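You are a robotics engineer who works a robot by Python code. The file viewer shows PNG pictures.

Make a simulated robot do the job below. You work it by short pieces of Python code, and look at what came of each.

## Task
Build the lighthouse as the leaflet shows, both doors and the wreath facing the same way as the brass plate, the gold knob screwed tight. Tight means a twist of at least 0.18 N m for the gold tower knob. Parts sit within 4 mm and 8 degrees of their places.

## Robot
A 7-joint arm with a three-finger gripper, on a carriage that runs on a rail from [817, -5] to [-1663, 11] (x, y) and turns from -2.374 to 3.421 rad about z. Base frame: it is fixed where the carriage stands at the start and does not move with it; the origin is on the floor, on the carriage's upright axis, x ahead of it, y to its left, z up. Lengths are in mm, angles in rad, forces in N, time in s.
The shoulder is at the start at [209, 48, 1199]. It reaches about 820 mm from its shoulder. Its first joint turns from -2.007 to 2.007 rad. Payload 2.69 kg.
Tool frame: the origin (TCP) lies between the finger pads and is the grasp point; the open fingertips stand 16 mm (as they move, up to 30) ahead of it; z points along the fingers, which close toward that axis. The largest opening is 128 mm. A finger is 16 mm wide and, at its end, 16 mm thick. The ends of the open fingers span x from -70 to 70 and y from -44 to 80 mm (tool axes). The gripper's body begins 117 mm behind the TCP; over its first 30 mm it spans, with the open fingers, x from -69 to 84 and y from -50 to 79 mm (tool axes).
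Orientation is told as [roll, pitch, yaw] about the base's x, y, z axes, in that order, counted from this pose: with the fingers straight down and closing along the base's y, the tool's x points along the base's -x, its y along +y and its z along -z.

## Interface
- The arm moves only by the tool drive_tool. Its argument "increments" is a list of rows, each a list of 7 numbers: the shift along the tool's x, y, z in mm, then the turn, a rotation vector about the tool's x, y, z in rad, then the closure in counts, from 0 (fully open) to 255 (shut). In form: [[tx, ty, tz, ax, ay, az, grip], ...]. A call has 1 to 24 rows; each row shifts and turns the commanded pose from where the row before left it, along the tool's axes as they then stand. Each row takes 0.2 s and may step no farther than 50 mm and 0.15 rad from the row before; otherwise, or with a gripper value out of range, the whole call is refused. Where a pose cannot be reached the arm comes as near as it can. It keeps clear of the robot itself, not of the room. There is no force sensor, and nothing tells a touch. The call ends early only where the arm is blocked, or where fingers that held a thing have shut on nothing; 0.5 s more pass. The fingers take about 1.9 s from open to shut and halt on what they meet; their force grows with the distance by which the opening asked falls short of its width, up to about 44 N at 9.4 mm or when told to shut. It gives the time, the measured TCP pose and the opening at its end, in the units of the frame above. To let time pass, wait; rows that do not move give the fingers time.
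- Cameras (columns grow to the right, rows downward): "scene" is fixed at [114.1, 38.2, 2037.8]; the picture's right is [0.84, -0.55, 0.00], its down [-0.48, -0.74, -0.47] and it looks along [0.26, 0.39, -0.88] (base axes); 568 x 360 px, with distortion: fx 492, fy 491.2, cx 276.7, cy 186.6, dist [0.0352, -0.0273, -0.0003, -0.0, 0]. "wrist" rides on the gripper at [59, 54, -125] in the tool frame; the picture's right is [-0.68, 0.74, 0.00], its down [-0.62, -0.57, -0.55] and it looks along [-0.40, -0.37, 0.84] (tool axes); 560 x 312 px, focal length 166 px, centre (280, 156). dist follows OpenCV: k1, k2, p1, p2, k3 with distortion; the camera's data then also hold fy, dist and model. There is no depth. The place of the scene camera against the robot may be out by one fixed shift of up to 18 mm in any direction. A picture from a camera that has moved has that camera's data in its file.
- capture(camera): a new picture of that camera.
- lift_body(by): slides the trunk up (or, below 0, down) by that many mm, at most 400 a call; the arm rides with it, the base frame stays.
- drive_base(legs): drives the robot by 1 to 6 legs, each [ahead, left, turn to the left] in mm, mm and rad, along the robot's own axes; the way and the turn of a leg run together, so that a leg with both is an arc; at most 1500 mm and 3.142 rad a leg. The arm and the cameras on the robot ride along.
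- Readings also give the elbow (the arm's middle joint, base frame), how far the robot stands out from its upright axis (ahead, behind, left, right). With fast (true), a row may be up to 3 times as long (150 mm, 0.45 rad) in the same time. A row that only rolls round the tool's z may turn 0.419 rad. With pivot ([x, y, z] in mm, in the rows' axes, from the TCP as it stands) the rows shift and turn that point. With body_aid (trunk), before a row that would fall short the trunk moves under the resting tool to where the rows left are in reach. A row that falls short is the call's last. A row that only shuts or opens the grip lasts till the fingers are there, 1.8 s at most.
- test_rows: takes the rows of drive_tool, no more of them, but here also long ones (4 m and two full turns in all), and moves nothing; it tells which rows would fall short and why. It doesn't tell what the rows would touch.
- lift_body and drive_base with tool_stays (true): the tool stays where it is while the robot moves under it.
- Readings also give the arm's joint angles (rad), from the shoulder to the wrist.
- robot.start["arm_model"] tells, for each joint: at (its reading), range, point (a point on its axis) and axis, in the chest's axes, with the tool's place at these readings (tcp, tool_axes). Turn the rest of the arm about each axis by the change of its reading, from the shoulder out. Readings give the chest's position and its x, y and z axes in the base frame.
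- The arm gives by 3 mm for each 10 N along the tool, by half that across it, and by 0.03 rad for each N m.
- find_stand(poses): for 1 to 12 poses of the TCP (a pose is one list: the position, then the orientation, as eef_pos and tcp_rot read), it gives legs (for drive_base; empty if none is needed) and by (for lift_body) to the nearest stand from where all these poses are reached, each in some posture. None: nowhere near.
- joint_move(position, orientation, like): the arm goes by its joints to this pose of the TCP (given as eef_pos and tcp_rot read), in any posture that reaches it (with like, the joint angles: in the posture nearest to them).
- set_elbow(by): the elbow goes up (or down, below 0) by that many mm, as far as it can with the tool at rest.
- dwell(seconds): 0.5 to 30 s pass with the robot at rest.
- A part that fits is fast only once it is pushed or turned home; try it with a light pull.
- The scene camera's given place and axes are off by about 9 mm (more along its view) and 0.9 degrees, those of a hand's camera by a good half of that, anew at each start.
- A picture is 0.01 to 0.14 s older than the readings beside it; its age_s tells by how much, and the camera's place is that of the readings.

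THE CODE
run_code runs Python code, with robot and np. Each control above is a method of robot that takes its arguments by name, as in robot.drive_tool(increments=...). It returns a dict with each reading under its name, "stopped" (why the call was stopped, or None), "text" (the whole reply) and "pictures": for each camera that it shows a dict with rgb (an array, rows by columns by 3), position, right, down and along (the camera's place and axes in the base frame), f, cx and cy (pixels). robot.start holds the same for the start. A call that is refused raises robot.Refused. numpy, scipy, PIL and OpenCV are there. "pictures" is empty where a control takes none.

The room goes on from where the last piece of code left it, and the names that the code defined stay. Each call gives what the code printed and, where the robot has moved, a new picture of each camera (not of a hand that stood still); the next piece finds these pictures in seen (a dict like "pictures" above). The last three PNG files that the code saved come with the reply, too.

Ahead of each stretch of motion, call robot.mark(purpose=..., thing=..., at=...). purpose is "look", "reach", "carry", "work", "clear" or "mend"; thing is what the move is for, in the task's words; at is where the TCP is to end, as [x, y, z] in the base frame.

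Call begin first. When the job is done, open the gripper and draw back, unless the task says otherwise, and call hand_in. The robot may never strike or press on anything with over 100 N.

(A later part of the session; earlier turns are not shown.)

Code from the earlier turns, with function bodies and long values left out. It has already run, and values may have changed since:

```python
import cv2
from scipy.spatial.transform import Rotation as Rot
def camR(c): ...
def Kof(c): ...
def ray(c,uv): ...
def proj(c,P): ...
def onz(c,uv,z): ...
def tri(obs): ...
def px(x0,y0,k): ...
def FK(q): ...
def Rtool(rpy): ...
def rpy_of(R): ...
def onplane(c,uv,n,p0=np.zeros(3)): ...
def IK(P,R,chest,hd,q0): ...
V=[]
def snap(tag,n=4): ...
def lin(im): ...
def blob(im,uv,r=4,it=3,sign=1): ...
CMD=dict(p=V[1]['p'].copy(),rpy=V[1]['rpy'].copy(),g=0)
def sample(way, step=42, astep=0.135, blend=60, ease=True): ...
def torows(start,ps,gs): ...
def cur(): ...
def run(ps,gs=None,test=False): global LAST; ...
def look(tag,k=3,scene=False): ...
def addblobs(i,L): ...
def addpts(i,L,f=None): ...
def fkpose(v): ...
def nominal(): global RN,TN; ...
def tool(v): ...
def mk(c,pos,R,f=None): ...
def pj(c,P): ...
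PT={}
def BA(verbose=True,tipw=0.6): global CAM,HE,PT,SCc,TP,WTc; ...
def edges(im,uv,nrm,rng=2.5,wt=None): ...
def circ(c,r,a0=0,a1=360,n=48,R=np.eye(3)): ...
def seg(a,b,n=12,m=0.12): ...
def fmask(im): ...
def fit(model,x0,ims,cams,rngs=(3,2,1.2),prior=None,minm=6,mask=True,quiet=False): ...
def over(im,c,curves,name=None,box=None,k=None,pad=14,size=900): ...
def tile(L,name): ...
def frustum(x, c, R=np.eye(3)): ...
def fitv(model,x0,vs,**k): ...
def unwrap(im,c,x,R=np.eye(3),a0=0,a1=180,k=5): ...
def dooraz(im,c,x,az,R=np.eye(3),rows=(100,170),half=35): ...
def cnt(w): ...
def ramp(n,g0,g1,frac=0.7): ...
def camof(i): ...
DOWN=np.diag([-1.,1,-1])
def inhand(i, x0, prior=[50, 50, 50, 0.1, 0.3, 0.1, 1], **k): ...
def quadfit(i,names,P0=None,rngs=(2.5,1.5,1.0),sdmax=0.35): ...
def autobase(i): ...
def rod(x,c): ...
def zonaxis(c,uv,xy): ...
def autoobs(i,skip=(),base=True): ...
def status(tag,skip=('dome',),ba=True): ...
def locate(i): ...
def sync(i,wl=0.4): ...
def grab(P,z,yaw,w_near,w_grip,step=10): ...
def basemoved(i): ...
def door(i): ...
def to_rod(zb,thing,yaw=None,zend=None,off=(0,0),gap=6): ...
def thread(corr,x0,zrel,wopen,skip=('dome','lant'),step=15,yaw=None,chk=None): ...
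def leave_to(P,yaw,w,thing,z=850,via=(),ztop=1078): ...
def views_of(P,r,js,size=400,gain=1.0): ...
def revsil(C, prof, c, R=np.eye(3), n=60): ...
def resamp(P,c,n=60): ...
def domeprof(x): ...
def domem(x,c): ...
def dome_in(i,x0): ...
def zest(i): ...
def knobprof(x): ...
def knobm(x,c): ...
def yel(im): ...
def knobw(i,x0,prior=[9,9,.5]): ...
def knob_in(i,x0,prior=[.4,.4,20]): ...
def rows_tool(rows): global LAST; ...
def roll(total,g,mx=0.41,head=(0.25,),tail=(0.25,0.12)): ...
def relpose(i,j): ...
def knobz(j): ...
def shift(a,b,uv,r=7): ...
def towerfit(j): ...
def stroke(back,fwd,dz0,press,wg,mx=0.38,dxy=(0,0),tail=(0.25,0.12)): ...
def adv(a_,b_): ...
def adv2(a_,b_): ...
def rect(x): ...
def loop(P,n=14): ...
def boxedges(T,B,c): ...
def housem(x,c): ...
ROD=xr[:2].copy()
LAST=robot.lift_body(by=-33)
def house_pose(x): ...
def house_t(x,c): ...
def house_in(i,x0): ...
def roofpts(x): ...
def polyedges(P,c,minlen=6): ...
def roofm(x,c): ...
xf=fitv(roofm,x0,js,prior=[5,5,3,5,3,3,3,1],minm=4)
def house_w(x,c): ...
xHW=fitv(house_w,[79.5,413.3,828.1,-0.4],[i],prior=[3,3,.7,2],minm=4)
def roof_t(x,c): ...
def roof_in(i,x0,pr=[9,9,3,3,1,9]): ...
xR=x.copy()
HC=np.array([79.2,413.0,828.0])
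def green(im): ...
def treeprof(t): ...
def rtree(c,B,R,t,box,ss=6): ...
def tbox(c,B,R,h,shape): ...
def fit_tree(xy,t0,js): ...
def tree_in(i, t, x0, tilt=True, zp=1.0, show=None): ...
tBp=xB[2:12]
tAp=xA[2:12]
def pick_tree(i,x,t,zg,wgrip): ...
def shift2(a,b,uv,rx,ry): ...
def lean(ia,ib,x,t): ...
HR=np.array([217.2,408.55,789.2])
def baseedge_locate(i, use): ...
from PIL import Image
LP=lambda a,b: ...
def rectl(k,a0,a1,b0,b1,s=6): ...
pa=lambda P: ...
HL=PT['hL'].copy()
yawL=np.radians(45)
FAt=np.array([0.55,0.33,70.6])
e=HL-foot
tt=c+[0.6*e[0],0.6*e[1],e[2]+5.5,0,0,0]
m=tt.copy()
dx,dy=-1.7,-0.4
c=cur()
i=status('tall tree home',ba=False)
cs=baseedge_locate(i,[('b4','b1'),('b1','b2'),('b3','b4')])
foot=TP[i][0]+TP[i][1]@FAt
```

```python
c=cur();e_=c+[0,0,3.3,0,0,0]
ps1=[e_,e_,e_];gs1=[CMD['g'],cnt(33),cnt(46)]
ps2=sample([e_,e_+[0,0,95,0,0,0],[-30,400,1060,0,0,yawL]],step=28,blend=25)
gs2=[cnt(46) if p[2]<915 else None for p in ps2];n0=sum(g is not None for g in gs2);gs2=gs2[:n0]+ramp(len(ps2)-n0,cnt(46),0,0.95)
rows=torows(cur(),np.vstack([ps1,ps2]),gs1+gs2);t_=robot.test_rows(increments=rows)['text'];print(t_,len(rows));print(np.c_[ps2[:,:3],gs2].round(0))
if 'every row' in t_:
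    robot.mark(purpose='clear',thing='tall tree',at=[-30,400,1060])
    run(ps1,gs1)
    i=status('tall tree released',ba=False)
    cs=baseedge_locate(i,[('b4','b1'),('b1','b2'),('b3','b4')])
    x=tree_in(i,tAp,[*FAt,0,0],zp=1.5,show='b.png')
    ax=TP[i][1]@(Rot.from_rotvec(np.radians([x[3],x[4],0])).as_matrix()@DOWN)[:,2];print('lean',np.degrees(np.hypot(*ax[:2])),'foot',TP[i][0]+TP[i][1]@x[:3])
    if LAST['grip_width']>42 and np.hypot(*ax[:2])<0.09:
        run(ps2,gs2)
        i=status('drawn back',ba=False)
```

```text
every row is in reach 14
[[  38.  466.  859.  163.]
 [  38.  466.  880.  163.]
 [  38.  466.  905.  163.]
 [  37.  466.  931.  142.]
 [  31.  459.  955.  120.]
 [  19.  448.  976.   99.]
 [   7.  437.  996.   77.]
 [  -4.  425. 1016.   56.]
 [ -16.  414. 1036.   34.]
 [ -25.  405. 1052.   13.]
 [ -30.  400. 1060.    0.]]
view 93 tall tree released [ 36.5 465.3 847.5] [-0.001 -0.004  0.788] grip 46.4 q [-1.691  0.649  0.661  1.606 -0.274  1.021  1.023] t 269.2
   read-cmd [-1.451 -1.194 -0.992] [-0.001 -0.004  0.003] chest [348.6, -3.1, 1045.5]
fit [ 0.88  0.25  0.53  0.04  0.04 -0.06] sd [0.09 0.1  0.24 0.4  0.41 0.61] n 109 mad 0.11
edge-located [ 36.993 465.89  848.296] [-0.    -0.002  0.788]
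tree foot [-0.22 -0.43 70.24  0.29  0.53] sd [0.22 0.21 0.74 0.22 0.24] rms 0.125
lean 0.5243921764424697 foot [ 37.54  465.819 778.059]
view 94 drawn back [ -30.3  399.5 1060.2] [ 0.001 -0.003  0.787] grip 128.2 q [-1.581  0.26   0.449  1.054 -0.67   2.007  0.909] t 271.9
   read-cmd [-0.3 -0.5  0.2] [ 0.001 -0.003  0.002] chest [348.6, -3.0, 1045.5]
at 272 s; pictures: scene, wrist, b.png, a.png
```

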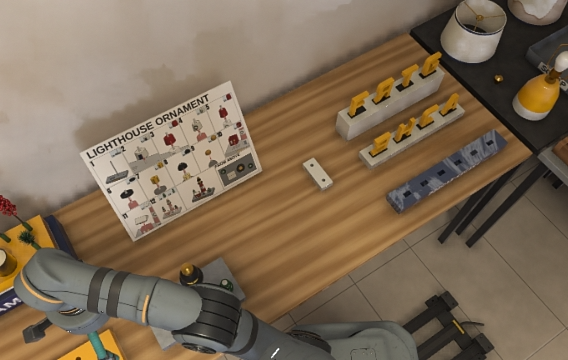

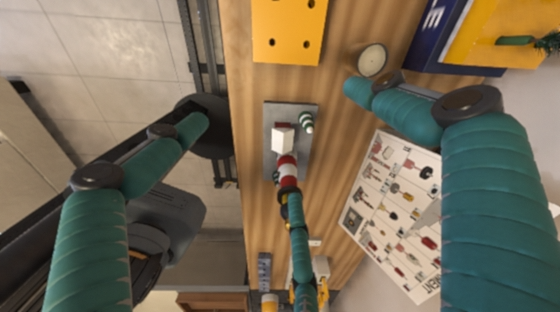

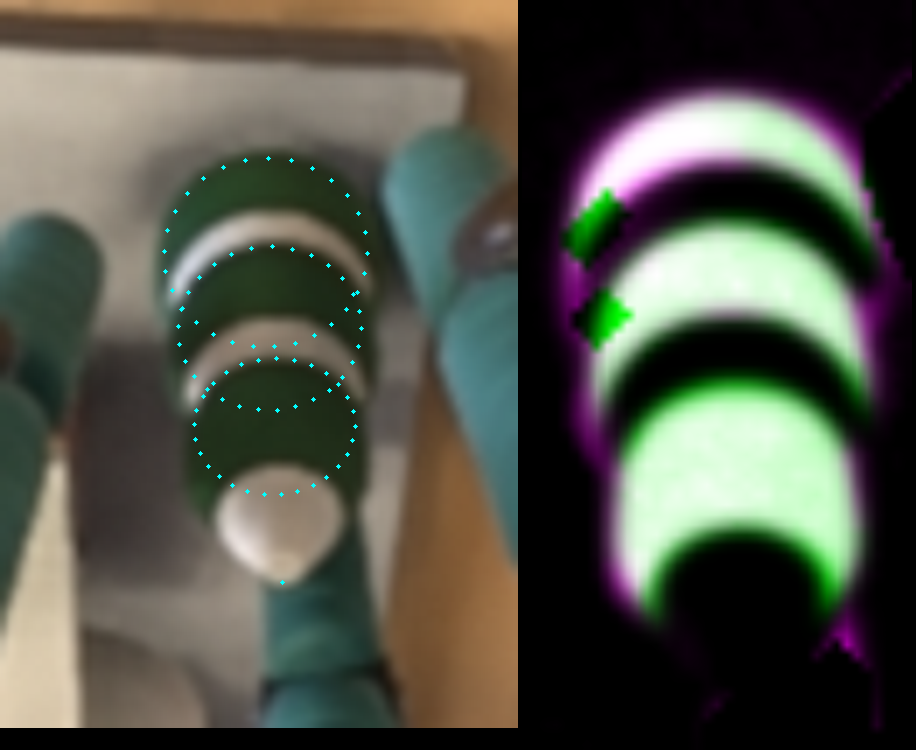

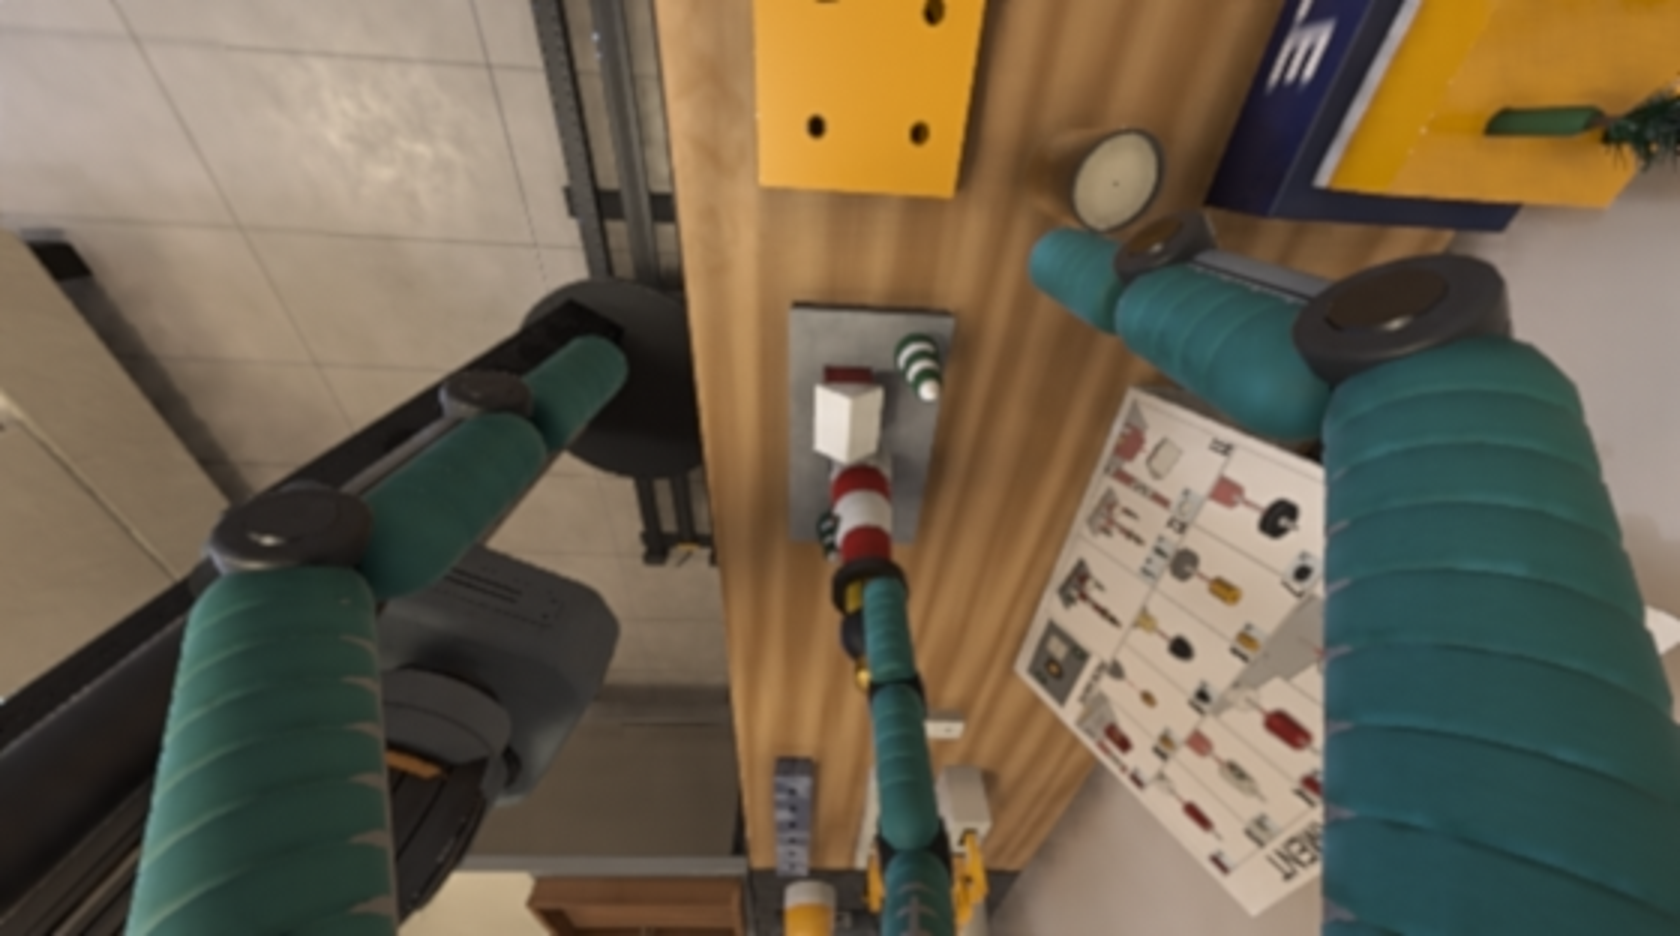

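```python
print(xf,xR,xHW,HC)
i=94
cs=baseedge_locate(i,[('b4','b1'),('b1','b2'),('b3','b4')])
def tcs(Hc,t,d=11.6): return [circ(Hc+[0,0,-d+t[0]+k*t[1]],t[3+k],n=14) for k in range(3)]+[np.array([Hc+[0,0,t[6]-d]])]
o1=over(V[i]['w']['rgb']*1.15,CAM[i],tcs(HL,tAp)+tcs(HR,tBp),box=[255,95,325,200],size=1100)
sc3=np.mean([V[k]['sc'] for k in (86,87,88)],0)
o2=over(sc3*1.15,SCc,tcs(HR,tBp),box=[135,250,250,355],size=1100)
tile([o1,o2],'a.png')
tile([cv2.resize(np.clip(a_,0,255).astype(np.uint8),None,fx=1.6,fy=1.6,interpolation=cv2.INTER_CUBIC) for a_ in (V[0]['sc'],V[94]['sc'])],'b.png')
```

```text
[382.162 371.679 776.743 -42.232  56.081  50.932  20.773  -0.027] [  0.011 -18.588  18.435  -0.248  -0.523  -0.404] [ 79.019 412.836 827.999  -0.217] [ 79.2 413.  828. ]
fit [ 0.47  1.65 -0.12 -0.01  0.01  0.13] sd [0.18 0.18 0.3  0.4  0.4  0.66] n 175 mad 0.1
edge-located [ -30.873  401.527 1059.82 ] [ 0.001 -0.004  0.787]
at 272 s; pictures: a.png, b.png
```

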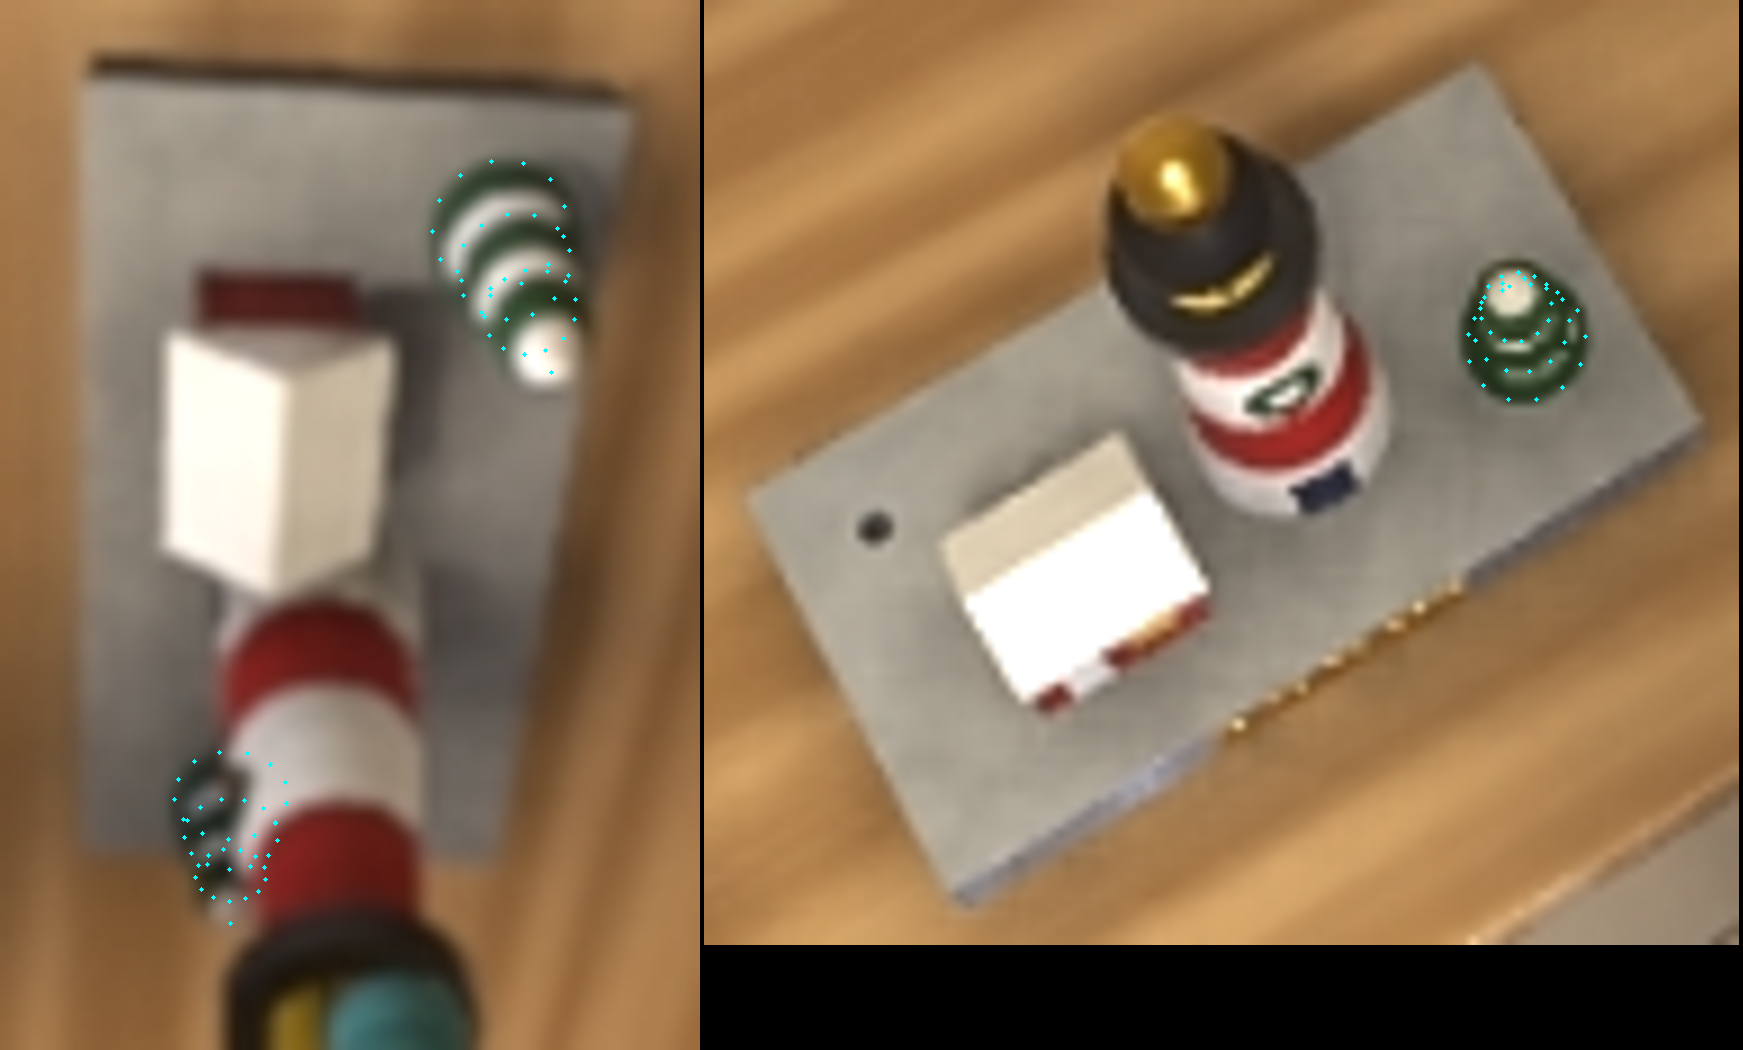

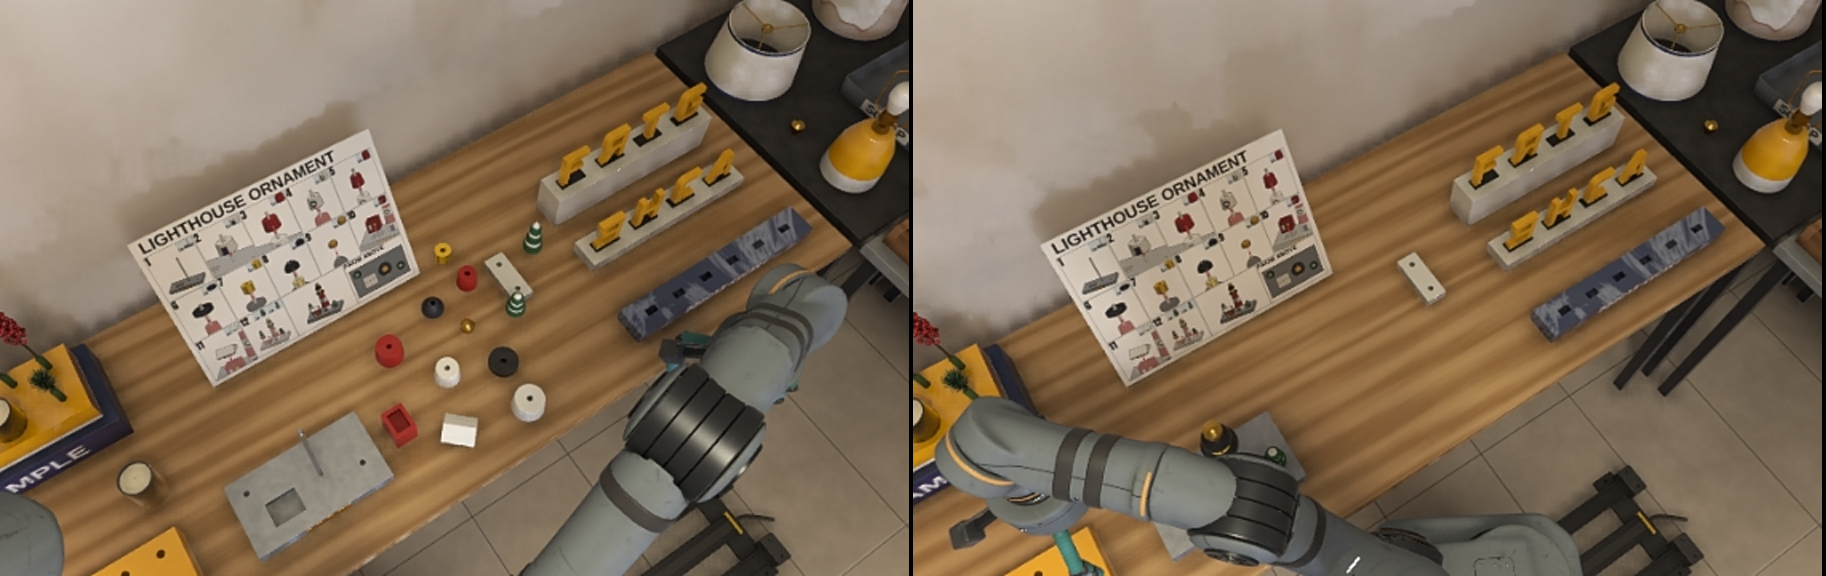

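```python
scf=dict(SCc);scf['rgb']=sc3
# section centres from their colour borders in the scene picture
def ctr(z,r): return fit(lambda x,c:[circ([x[0],x[1],z],r,265-70,265+70,40)],[151,429.5],[sc3],[SCc],rngs=(1.5,1.2,1))
c1=ctr(825.3,25.9);c2=ctr(861.3,22.9);print(c1,c2)
print('door',dooraz(sc3,SCc,[*c1,825.3,25.7,35,29],268,half=30))
print('wreath',dooraz(sc3,SCc,[*c2,897.3,20,35,22.9],268,rows=(60,140),half=48))
tile([np.clip(unwrap(sc3,SCc,[*c1,825.3,25.7,35,29],np.eye(3),209.5,329.5),0,255).astype(np.uint8),np.clip(unwrap(sc3,SCc,[*c2,897.3,20,35,22.9],np.eye(3),209.5,329.5),0,255).astype(np.uint8)],'b.png')
def rm(x,c):
    P=roofpts([x[0],x[1],x[2],x[3],*xf[4:]]);return [seg(P[a_],P[b_],14) for a_,b_ in ((1,6),(3,8),(2,7),(1,2),(2,3),(6,7),(7,8))]
xr_=fit(rm,[79.3,413,832,-0.3],[V[94]['w']['rgb'],sc3],[CAM[94],SCc],rngs=(1.6,1.2,1));print('roof',xr_)
tile([over(V[94]['w']['rgb'],CAM[94],rm(xr_,0),size=600),over(sc3,SCc,rm(xr_,0),size=600)],'a.png')
print('leaflet roof',pa(roofpts([*xr_,*xf[4:]])[[1,2,6,7,8]]).round(0))
```

```text
fit [151.88 429.45] sd [0.22 0.17] n 40 mad 0.01
fit [151.47 428.11] sd [0.23 0.21] n 39 mad 0.11
[151.877 429.452] [151.467 428.105]
door 263.00930223965463
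wreath 266.43486456788435
fit [ 80.4  413.19 833.57  -0.63] sd [0.11 0.13 0.33 0.3 ] n 192 mad 0.11
roof [ 80.396 413.187 833.57   -0.631]
leaflet roof [[274. 756.]
 [310. 645.]
 [477. 787.]
 [514. 676.]
 [547. 713.]]
at 272 s; pictures: b.png, a.png
```

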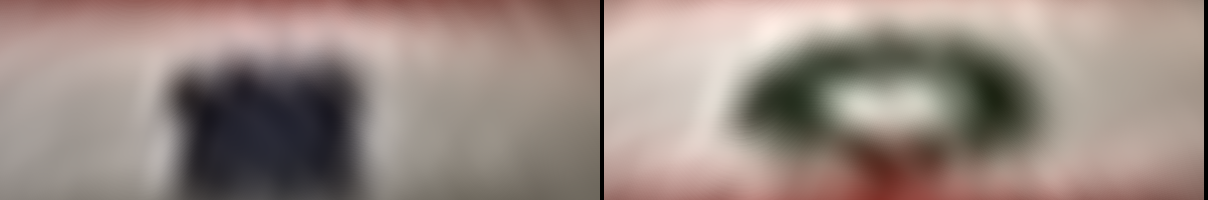

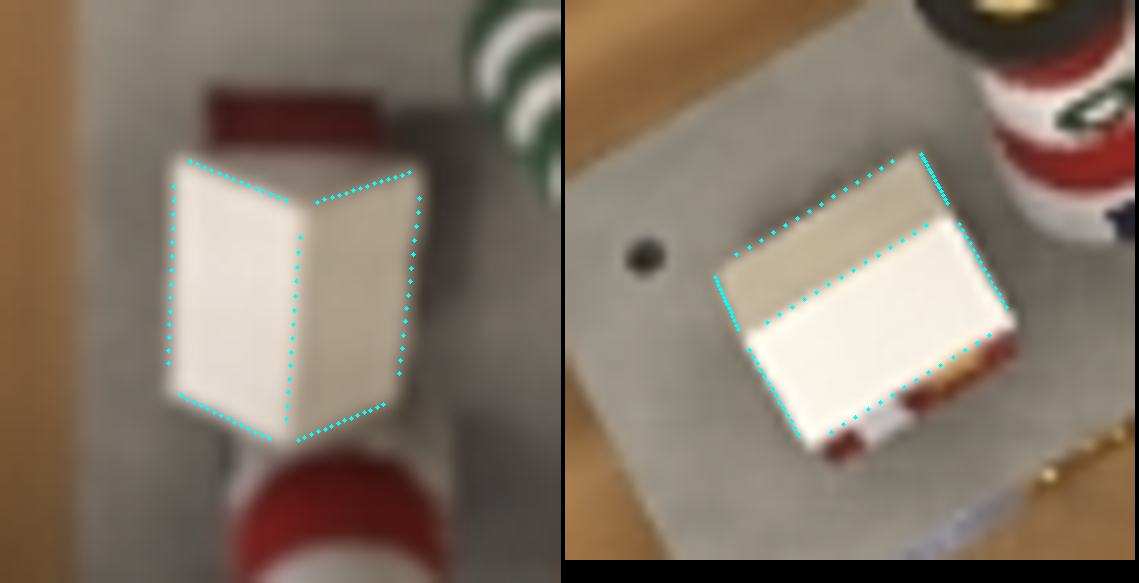

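```python
Pd=np.array([150,402,803.]);ud=pj(SCc,Pd)[0];u0,v0=int(round(ud[0])),int(round(ud[1]))
ref=sc3[v0-3:v0+4,u0-5:u0+6]
for k in range(12,95):
    a_=V[k]['sc'].astype(float)
    if np.abs(a_[v0-3:v0+4,u0-5:u0+6]-ref).mean()<22:
        print(k,V[k]['tag'],round(dooraz(a_,SCc,[151.4,429.4,825.3,25.7,35,29],266,half=30),1),end=' | ')
print()
L=[];ks=[]
for k in range(11,95):
    if k not in CAM: continue
    c=CAM[k];d_=c['position']-Pd;azc=np.degrees(np.arctan2(d_[1],d_[0]))%360
    if (Pd-c['position'])@c['along']<20: continue
    u_=pj(c,Pd)[0]
    n_=np.array([0,-1,.09]);inc=d_@n_/np.linalg.norm(d_)
    if 8<u_[0]<552 and 8<u_[1]<304 and inc>0.1 and not fmask(c['rgb'])[int(u_[1]),int(u_[0])]:
        ks.append(k);print(k,V[k]['tag'],u_.round(0),round(azc),round(inc,2),round(np.linalg.norm(d_)))
Ls=views_of(Pd,32,ks,size=260)
for o_,k in zip(Ls,ks): cv2.putText(o_,str(k),(3,18),0,.7,(255,255,0),2)
Ls=[np.pad(o_,((0,270-o_.shape[0]),(0,270-o_.shape[1]),(0,0))) for o_ in Ls];Ls+=[np.zeros_like(Ls[0])]*(-len(Ls)%6)
Image.fromarray(np.vstack([np.hstack(Ls[j:j+6]) for j in range(0,len(Ls),6)])).save('a.png')
```

```text
18 over W2 265.7 | 19 W2 gripped 265.6 | 20 W2 over rod 265.7 | 21 on tip 265.7 | 23 over R2 265.7 | 24 R2 gripped 265.6 | 25 R2 over rod 265.6 | 26 on tip 265.7 | 27 R2 released 265.7 | 28 over disc 265.7 | 29 disc gripped 265.7 | 30 disc over rod 265.7 | 31 on tip 265.7 | 32 disc released 265.7 | 33 over lantern 265.7 | 34 lantern gripped 265.7 | 35 lantern over rod 265.6 | 36 on tip 265.7 | 37 lantern released 265.7 | 38 over dome 265.7 | 39 dome gripped 265.7 | 40 dome over rod 265.7 | 41 on tip 265.7 | 42 dome released 265.7 | 43 over knob 265.7 | 44 knob gripped 265.6 | 45 knob over rod 265.7 | 46 knob on thread 265.7 | 47 turn 1 265.7 | 48 turn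 1 open 265.7 | 49 regrip 265.7 | 50 stroke end 265.7 | 51 turn 2 open 265.7 | 52 regrip 265.7 | 53 stroke end 265.2 | 54 turn 3 open 265.2 | 55 regrip 265.3 | 56 stroke end 265.2 | 57 open 265.2 | 58 regrip 265.2 | 59 stroke end 264.5 | 60 open 264.5 | 61 regrip 264.5 | 62 snug end 264.2 | 63 open 264.2 | 64 over house 264.2 | 65 at house 264.2 | 66 house gripped 264.1 | 71 over roof 264.1 | 72 at roof 264.1 | 73 roof gripped 264.1 | 78 over tree B 264.0 | 79 around tree 264.0 | 80 tree gripped 264.0 | 81 tree B on the way 264.0 | 82 tree B over hole 264.1 | 83 short tree entering 264.1 | 84 short tree deeper 264.1 | 85 short tree released 264.0 | 86 over tall tree 264.0 | 87 around tree 264.1 | 88 tree gripped 264.1 | 
11 W1 down [282.  86.] 279 0.28 247
12 W1 released [282.  90.] 279 0.3 217
15 R1 over rod [281.  71.] 279 0.21 388
16 on tip [281.  73.] 279 0.21 373
17 R1 released [283.  90.] 280 0.3 217
20 W2 over rod [270.  75.] 212 0.16 383
21 on tip [272.  77.] 215 0.18 366
22 W2 released [282.  90.] 276 0.3 231
25 R2 over rod [275.  74.] 238 0.2 382
26 on tip [275.  74.] 236 0.2 365
27 R2 released [273.  82.] 236 0.23 267
30 disc over rod [275.  75.] 237 0.21 365
31 on tip [274.  75.] 236 0.2 351
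32 disc released [274.  81.] 239 0.23 288
35 lantern over rod [277.  72.] 258 0.21 368
36 on tip [278.  74.] 258 0.22 354
37 lantern released [277.  79.] 259 0.24 306
40 dome over rod [277.  73.] 256 0.22 367
41 on tip [279.  74.] 261 0.22 352
42 dome released [279.  76.] 263 0.23 331
61 regrip [268.  83.] 189 0.12 350
64 over house [355. 191.] 350 0.2 273
65 at house [364. 209.] 350 0.2 254
69 house home [222. 171.] 199 0.28 211
81 tree B on the way [386. 127.] 327 0.41 263
at 272 s; pictures: a.png
```

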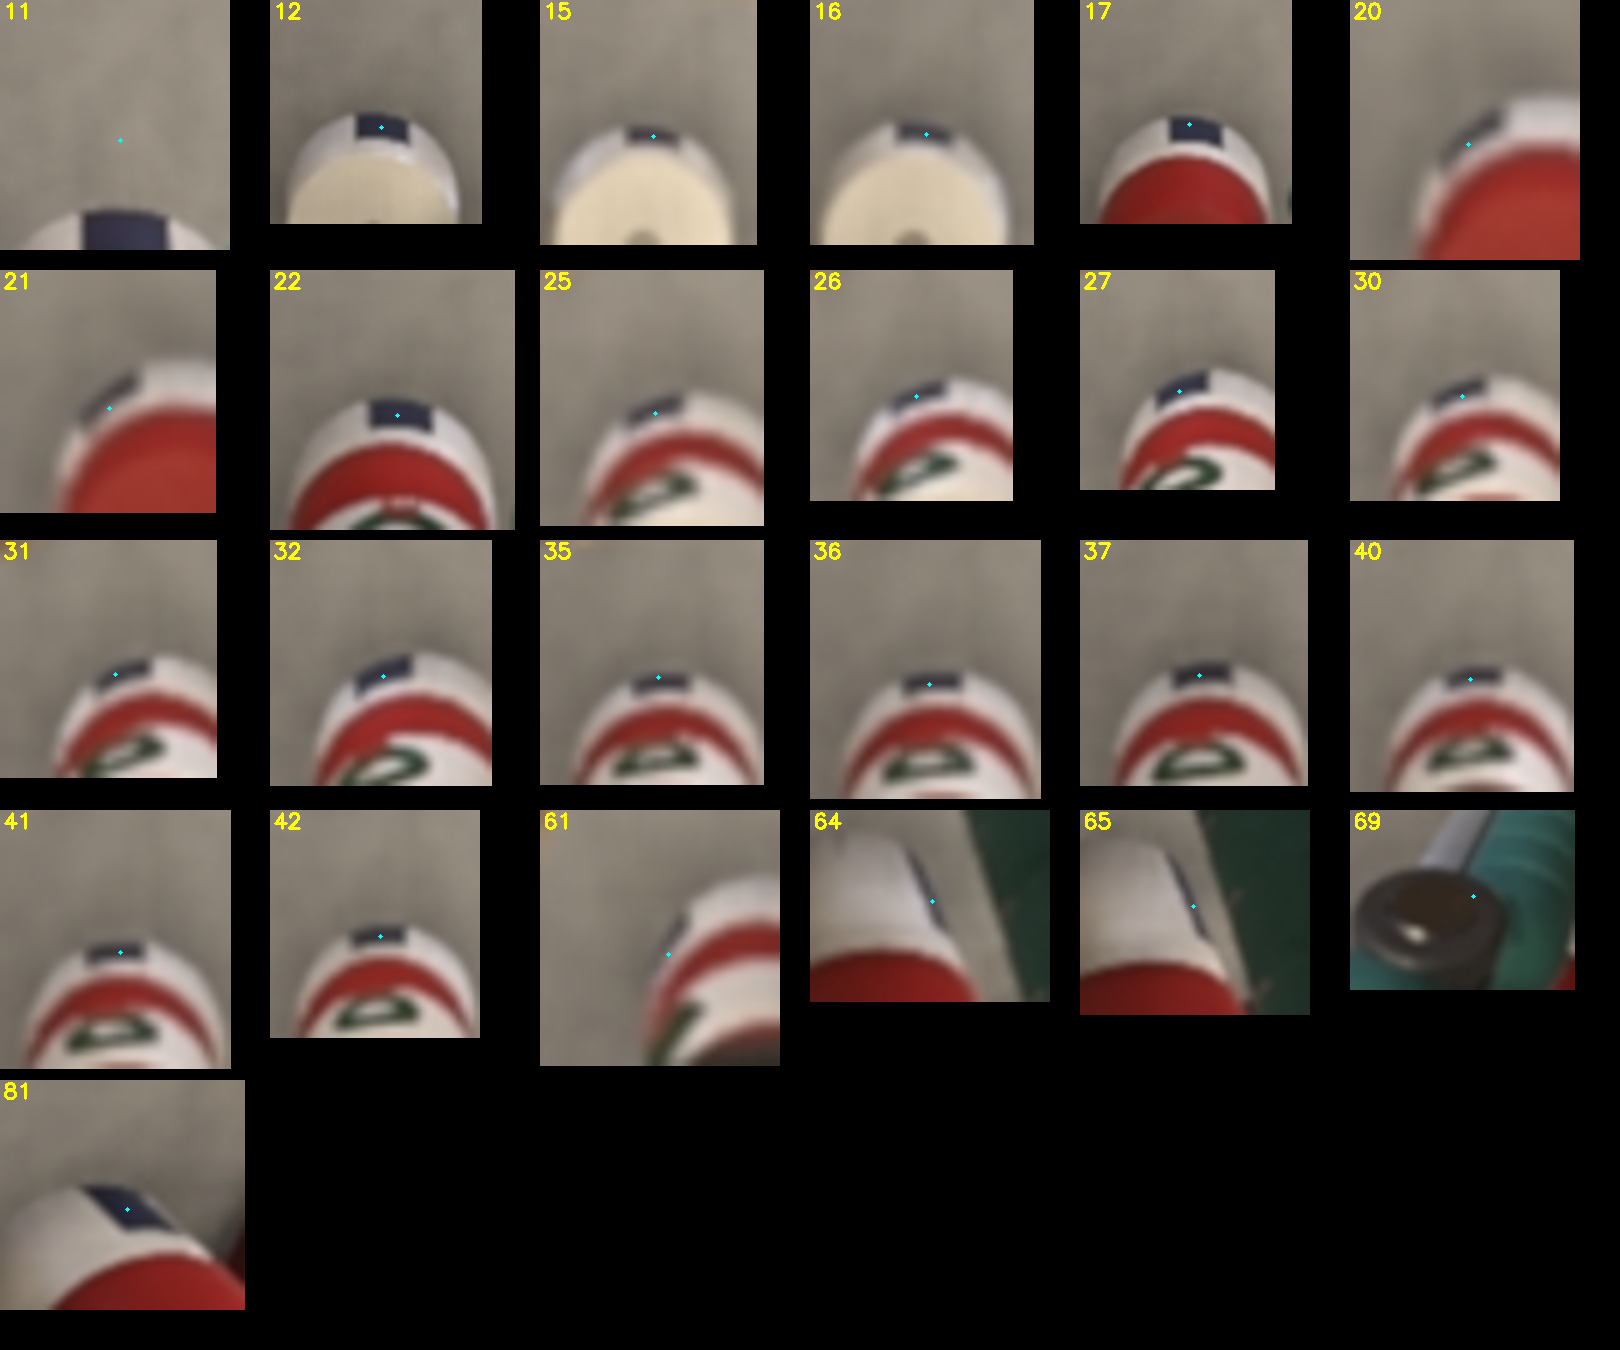

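```python
scA=np.mean([V[k]['sc'] for k in (33,34,38,39,43,44)],0);scB=np.mean([V[k]['sc'] for k in (64,65,66)],0)
C0=np.mean([PT[k] for k in ('b1','b2','b3','b4')],0)
def pm(x,c):
    R=Rot.from_euler('z',x[2],degrees=True).as_matrix();Q=[C0+[x[0],x[1],0]+R@(PT[k]-C0) for k in ('b1','b2','b3','b4')]
    return [seg(Q[j],Q[(j+1)%4],60,0.03) for j in range(4)]
print('nominal plate front',np.degrees(np.arctan2(*(PT['b2']+PT['b3']-PT['b1']-PT['b4'])[1::-1]))+270)
for nm,im in (('before',scA),('after knob',scB),('end',sc3)):
    print(nm);xp_=fit(pm,[0,0,0],[im],[SCc],rngs=(1.2,1,1))
    ca=fit(lambda x,c:[circ([x[0],x[1],825.3],25.9,265-75,265+75,60)],[151,429.5],[im],[SCc],rngs=(1.5,1.2,1))
    cb=fit(lambda x,c:[circ([x[0],x[1],861.3],22.9,265-80,265-25,25),circ([x[0],x[1],861.3],22.9,265+25,265+80,25)],[151,429.5],[im],[SCc],rngs=(1.5,1.2,1))
    print('   door',round(dooraz(im,SCc,[*ca,825.3,25.7,35,29],265,half=30),1),'wreath',round(dooraz(im,SCc,[*cb,897.3,20,35,22.9],267,rows=(60,140),half=48),1))
for k in (12,17,22,27,32,37,42):
    c=CAM[k];azc=np.degrees(np.arctan2(*(c['position'][:2]-ROD)[::-1]))
    xp_=fit(pm,[0,0,0],[c['rgb']],[c],rngs=(1.6,1.2,1))
    door(k)
    if k>12:
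        ca=fit(lambda x,c:[circ([x[0],x[1],825.3],25.9,azc-70,azc+70,60)],[151,429.5],[c['rgb']],[c],rngs=(1.5,1.2,1))
        print('   ->',k,'door by red border',round(dooraz(c['rgb'],c,[*ca,825.3,25.7,35,29],265,half=30),1),'plate',round(269.68+xp_[2],2))
```

```text
nominal plate front 269.67438003533545
before
fit [-0.07 -0.15 -0.07] sd [0.1  0.11 0.08] n 225 mad 0.1
fit [151.87 429.59] sd [0.17 0.15] n 60 mad 0.09
fit [151.63 428.3 ] sd [0.17 0.23] n 50 mad 0.11
   door 264.7 wreath 267.5
after knob
fit [-0.16 -0.1  -0.05] sd [0.09 0.11 0.08] n 224 mad 0.1
fit [151.8  429.43] sd [0.18 0.14] n 60 mad 0.09
fit [151.48 428.35] sd [0.15 0.2 ] n 50 mad 0.06
   door 263.3 wreath 266.4
end
fit [-0.2  -0.14 -0.04] sd [0.1  0.11 0.08] n 221 mad 0.11
fit [151.84 429.45] sd [0.17 0.14] n 60 mad 0.09
fit [151.45 428.37] sd [0.15 0.2 ] n 50 mad 0.08
   door 263.1 wreath 266.6
fit [0.21 0.1  0.06] sd [0.05 0.07 0.05] n 182 mad 0.1
fit [151.2  429.79] sd [0.11 0.1 ] n 40 mad 0.1
12 door 266.656707496015
fit [-1.32  1.92  0.15] sd [0.07 0.07 0.06] n 178 mad 0.2
fit [149.47 431.55] sd [0.11 0.11] n 39 mad 0.09
17 door 266.53989464376724
fit [150.34 431.44] sd [0.1  0.07] n 60 mad 0.1
   -> 17 door by red border 264.6 plate 269.83
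fit [-0.05  0.15 -0.03] sd [0.07 0.06 0.04] n 176 mad 0.2
fit [150.7 429.5] sd [0.12 0.11] n 39 mad 0.11
22 door 266.7511344778283
fit [151.68 429.44] sd [0.11 0.07] n 60 mad 0.1
   -> 22 door by red border 264.6 plate 269.65
fit [ 0.16 -0.11 -0.06] sd [0.05 0.06 0.04] n 183 mad 0.1
fit [151.   429.47] sd [0.13 0.14] n 35 mad 0.09
27 door 266.83370550740085
fit [152.19 429.55] sd [0.11 0.08] n 60 mad 0.1
   -> 27 door by red border 264.5 plate 269.62
fit [ 0.9  -0.58 -0.08] sd [0.06 0.07 0.05] n 174 mad 0.1
fit [151.88 429.04] sd [0.14 0.13] n 37 mad 0.09
32 door 266.2683895250075
fit [152.9  429.29] sd [0.13 0.09] n 60 mad 0.1
   -> 32 door by red border 264.4 plate 269.6
fit [ 0.23  0.11 -0.01] sd [0.07 0.1  0.06] n 182 mad 0.11
fit [150.99 429.67] sd [0.13 0.13] n 35 mad 0.02
37 door 266.3859930615072
fit [151.93 429.87] sd [0.13 0.08] n 60 mad 0.09
   -> 37 door by red border 264.5 plate 269.67
fit [ 1.36  0.03 -0.05] sd [0.07 0.09 0.06] n 184 mad 0.1
fit [152.13 429.66] sd [0.15 0.14] n 36 mad 0.06
42 door 267.0226848095868
fit [153.16 429.98] sd [0.14 0.09] n 60 mad 0.1
   -> 42 door by red border 265.0 plate 269.63
at 272 s; pictures: none, as the robot has not moved
```

```python
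c=CAM[12]
ct=fit(lambda x,c:[circ([x[0],x[1],825.3],x[2],278-100,278+100,70)],[151,429.5,25.7],[c['rgb']],[c],rngs=(1.5,1.2,1))
print('door by own top rim',dooraz(c['rgb'],c,[*ct[:2],825.3,25.7,35,29],266,half=30))
L=[over(c['rgb']*1.2,c,[circ([*ct[:2],825.3],ct[2],n=30),circ([151.2,429.8,790.3],29,190,360,20)],size=560)]
for k in (22,):
    c=CAM[k];L.append(over(c['rgb']*1.2,c,[circ([151.68,429.44,825.3],25.9,190,360,20),circ([150.7,429.5,790.3],29,190,360,20)],size=560))
for nm,im in (('before',scA),('end',sc3)):
    cw=fit(lambda x,c:[circ([x[0],x[1],790.3],x[2],265-85,265-22,30),circ([x[0],x[1],790.3],x[2],265+22,265+85,30)],[151,429.5,29],[im],[SCc],rngs=(1,.8,.8),prior=[.2,.2,2])
    print(nm,'door by own foot',dooraz(im,SCc,[*cw[:2],825.3,25.7,35,29],265,half=30))
L.append(over(sc3*1.1,SCc,[circ([*cw[:2],790.3],cw[2],175,355,20)],size=560,pad=6))
tile(L,'a.png')
```

```text
fit [151.42 429.27  25.86] sd [0.09 0.18 0.1 ] n 55 mad 0.1
door by own top rim 266.24113426362203
fit [150.77 429.45  28.44] sd [0.16 0.2  0.17] n 59 mad 0.1
before door by own foot 267.0761241882804
fit [150.72 429.43  28.38] sd [0.17 0.22 0.18] n 60 mad 0.1
end door by own foot 265.6299814262157
at 272 s; pictures: a.png
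```

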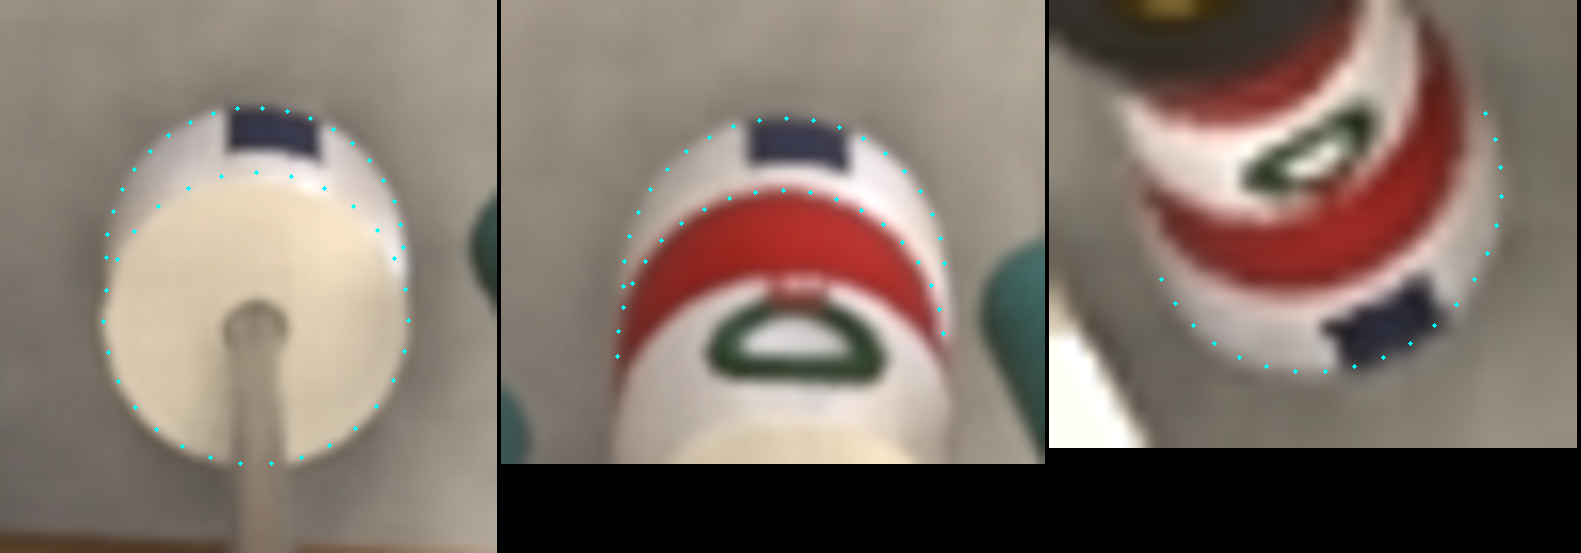

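Request:
hand_in()

```text
Handed in.
```

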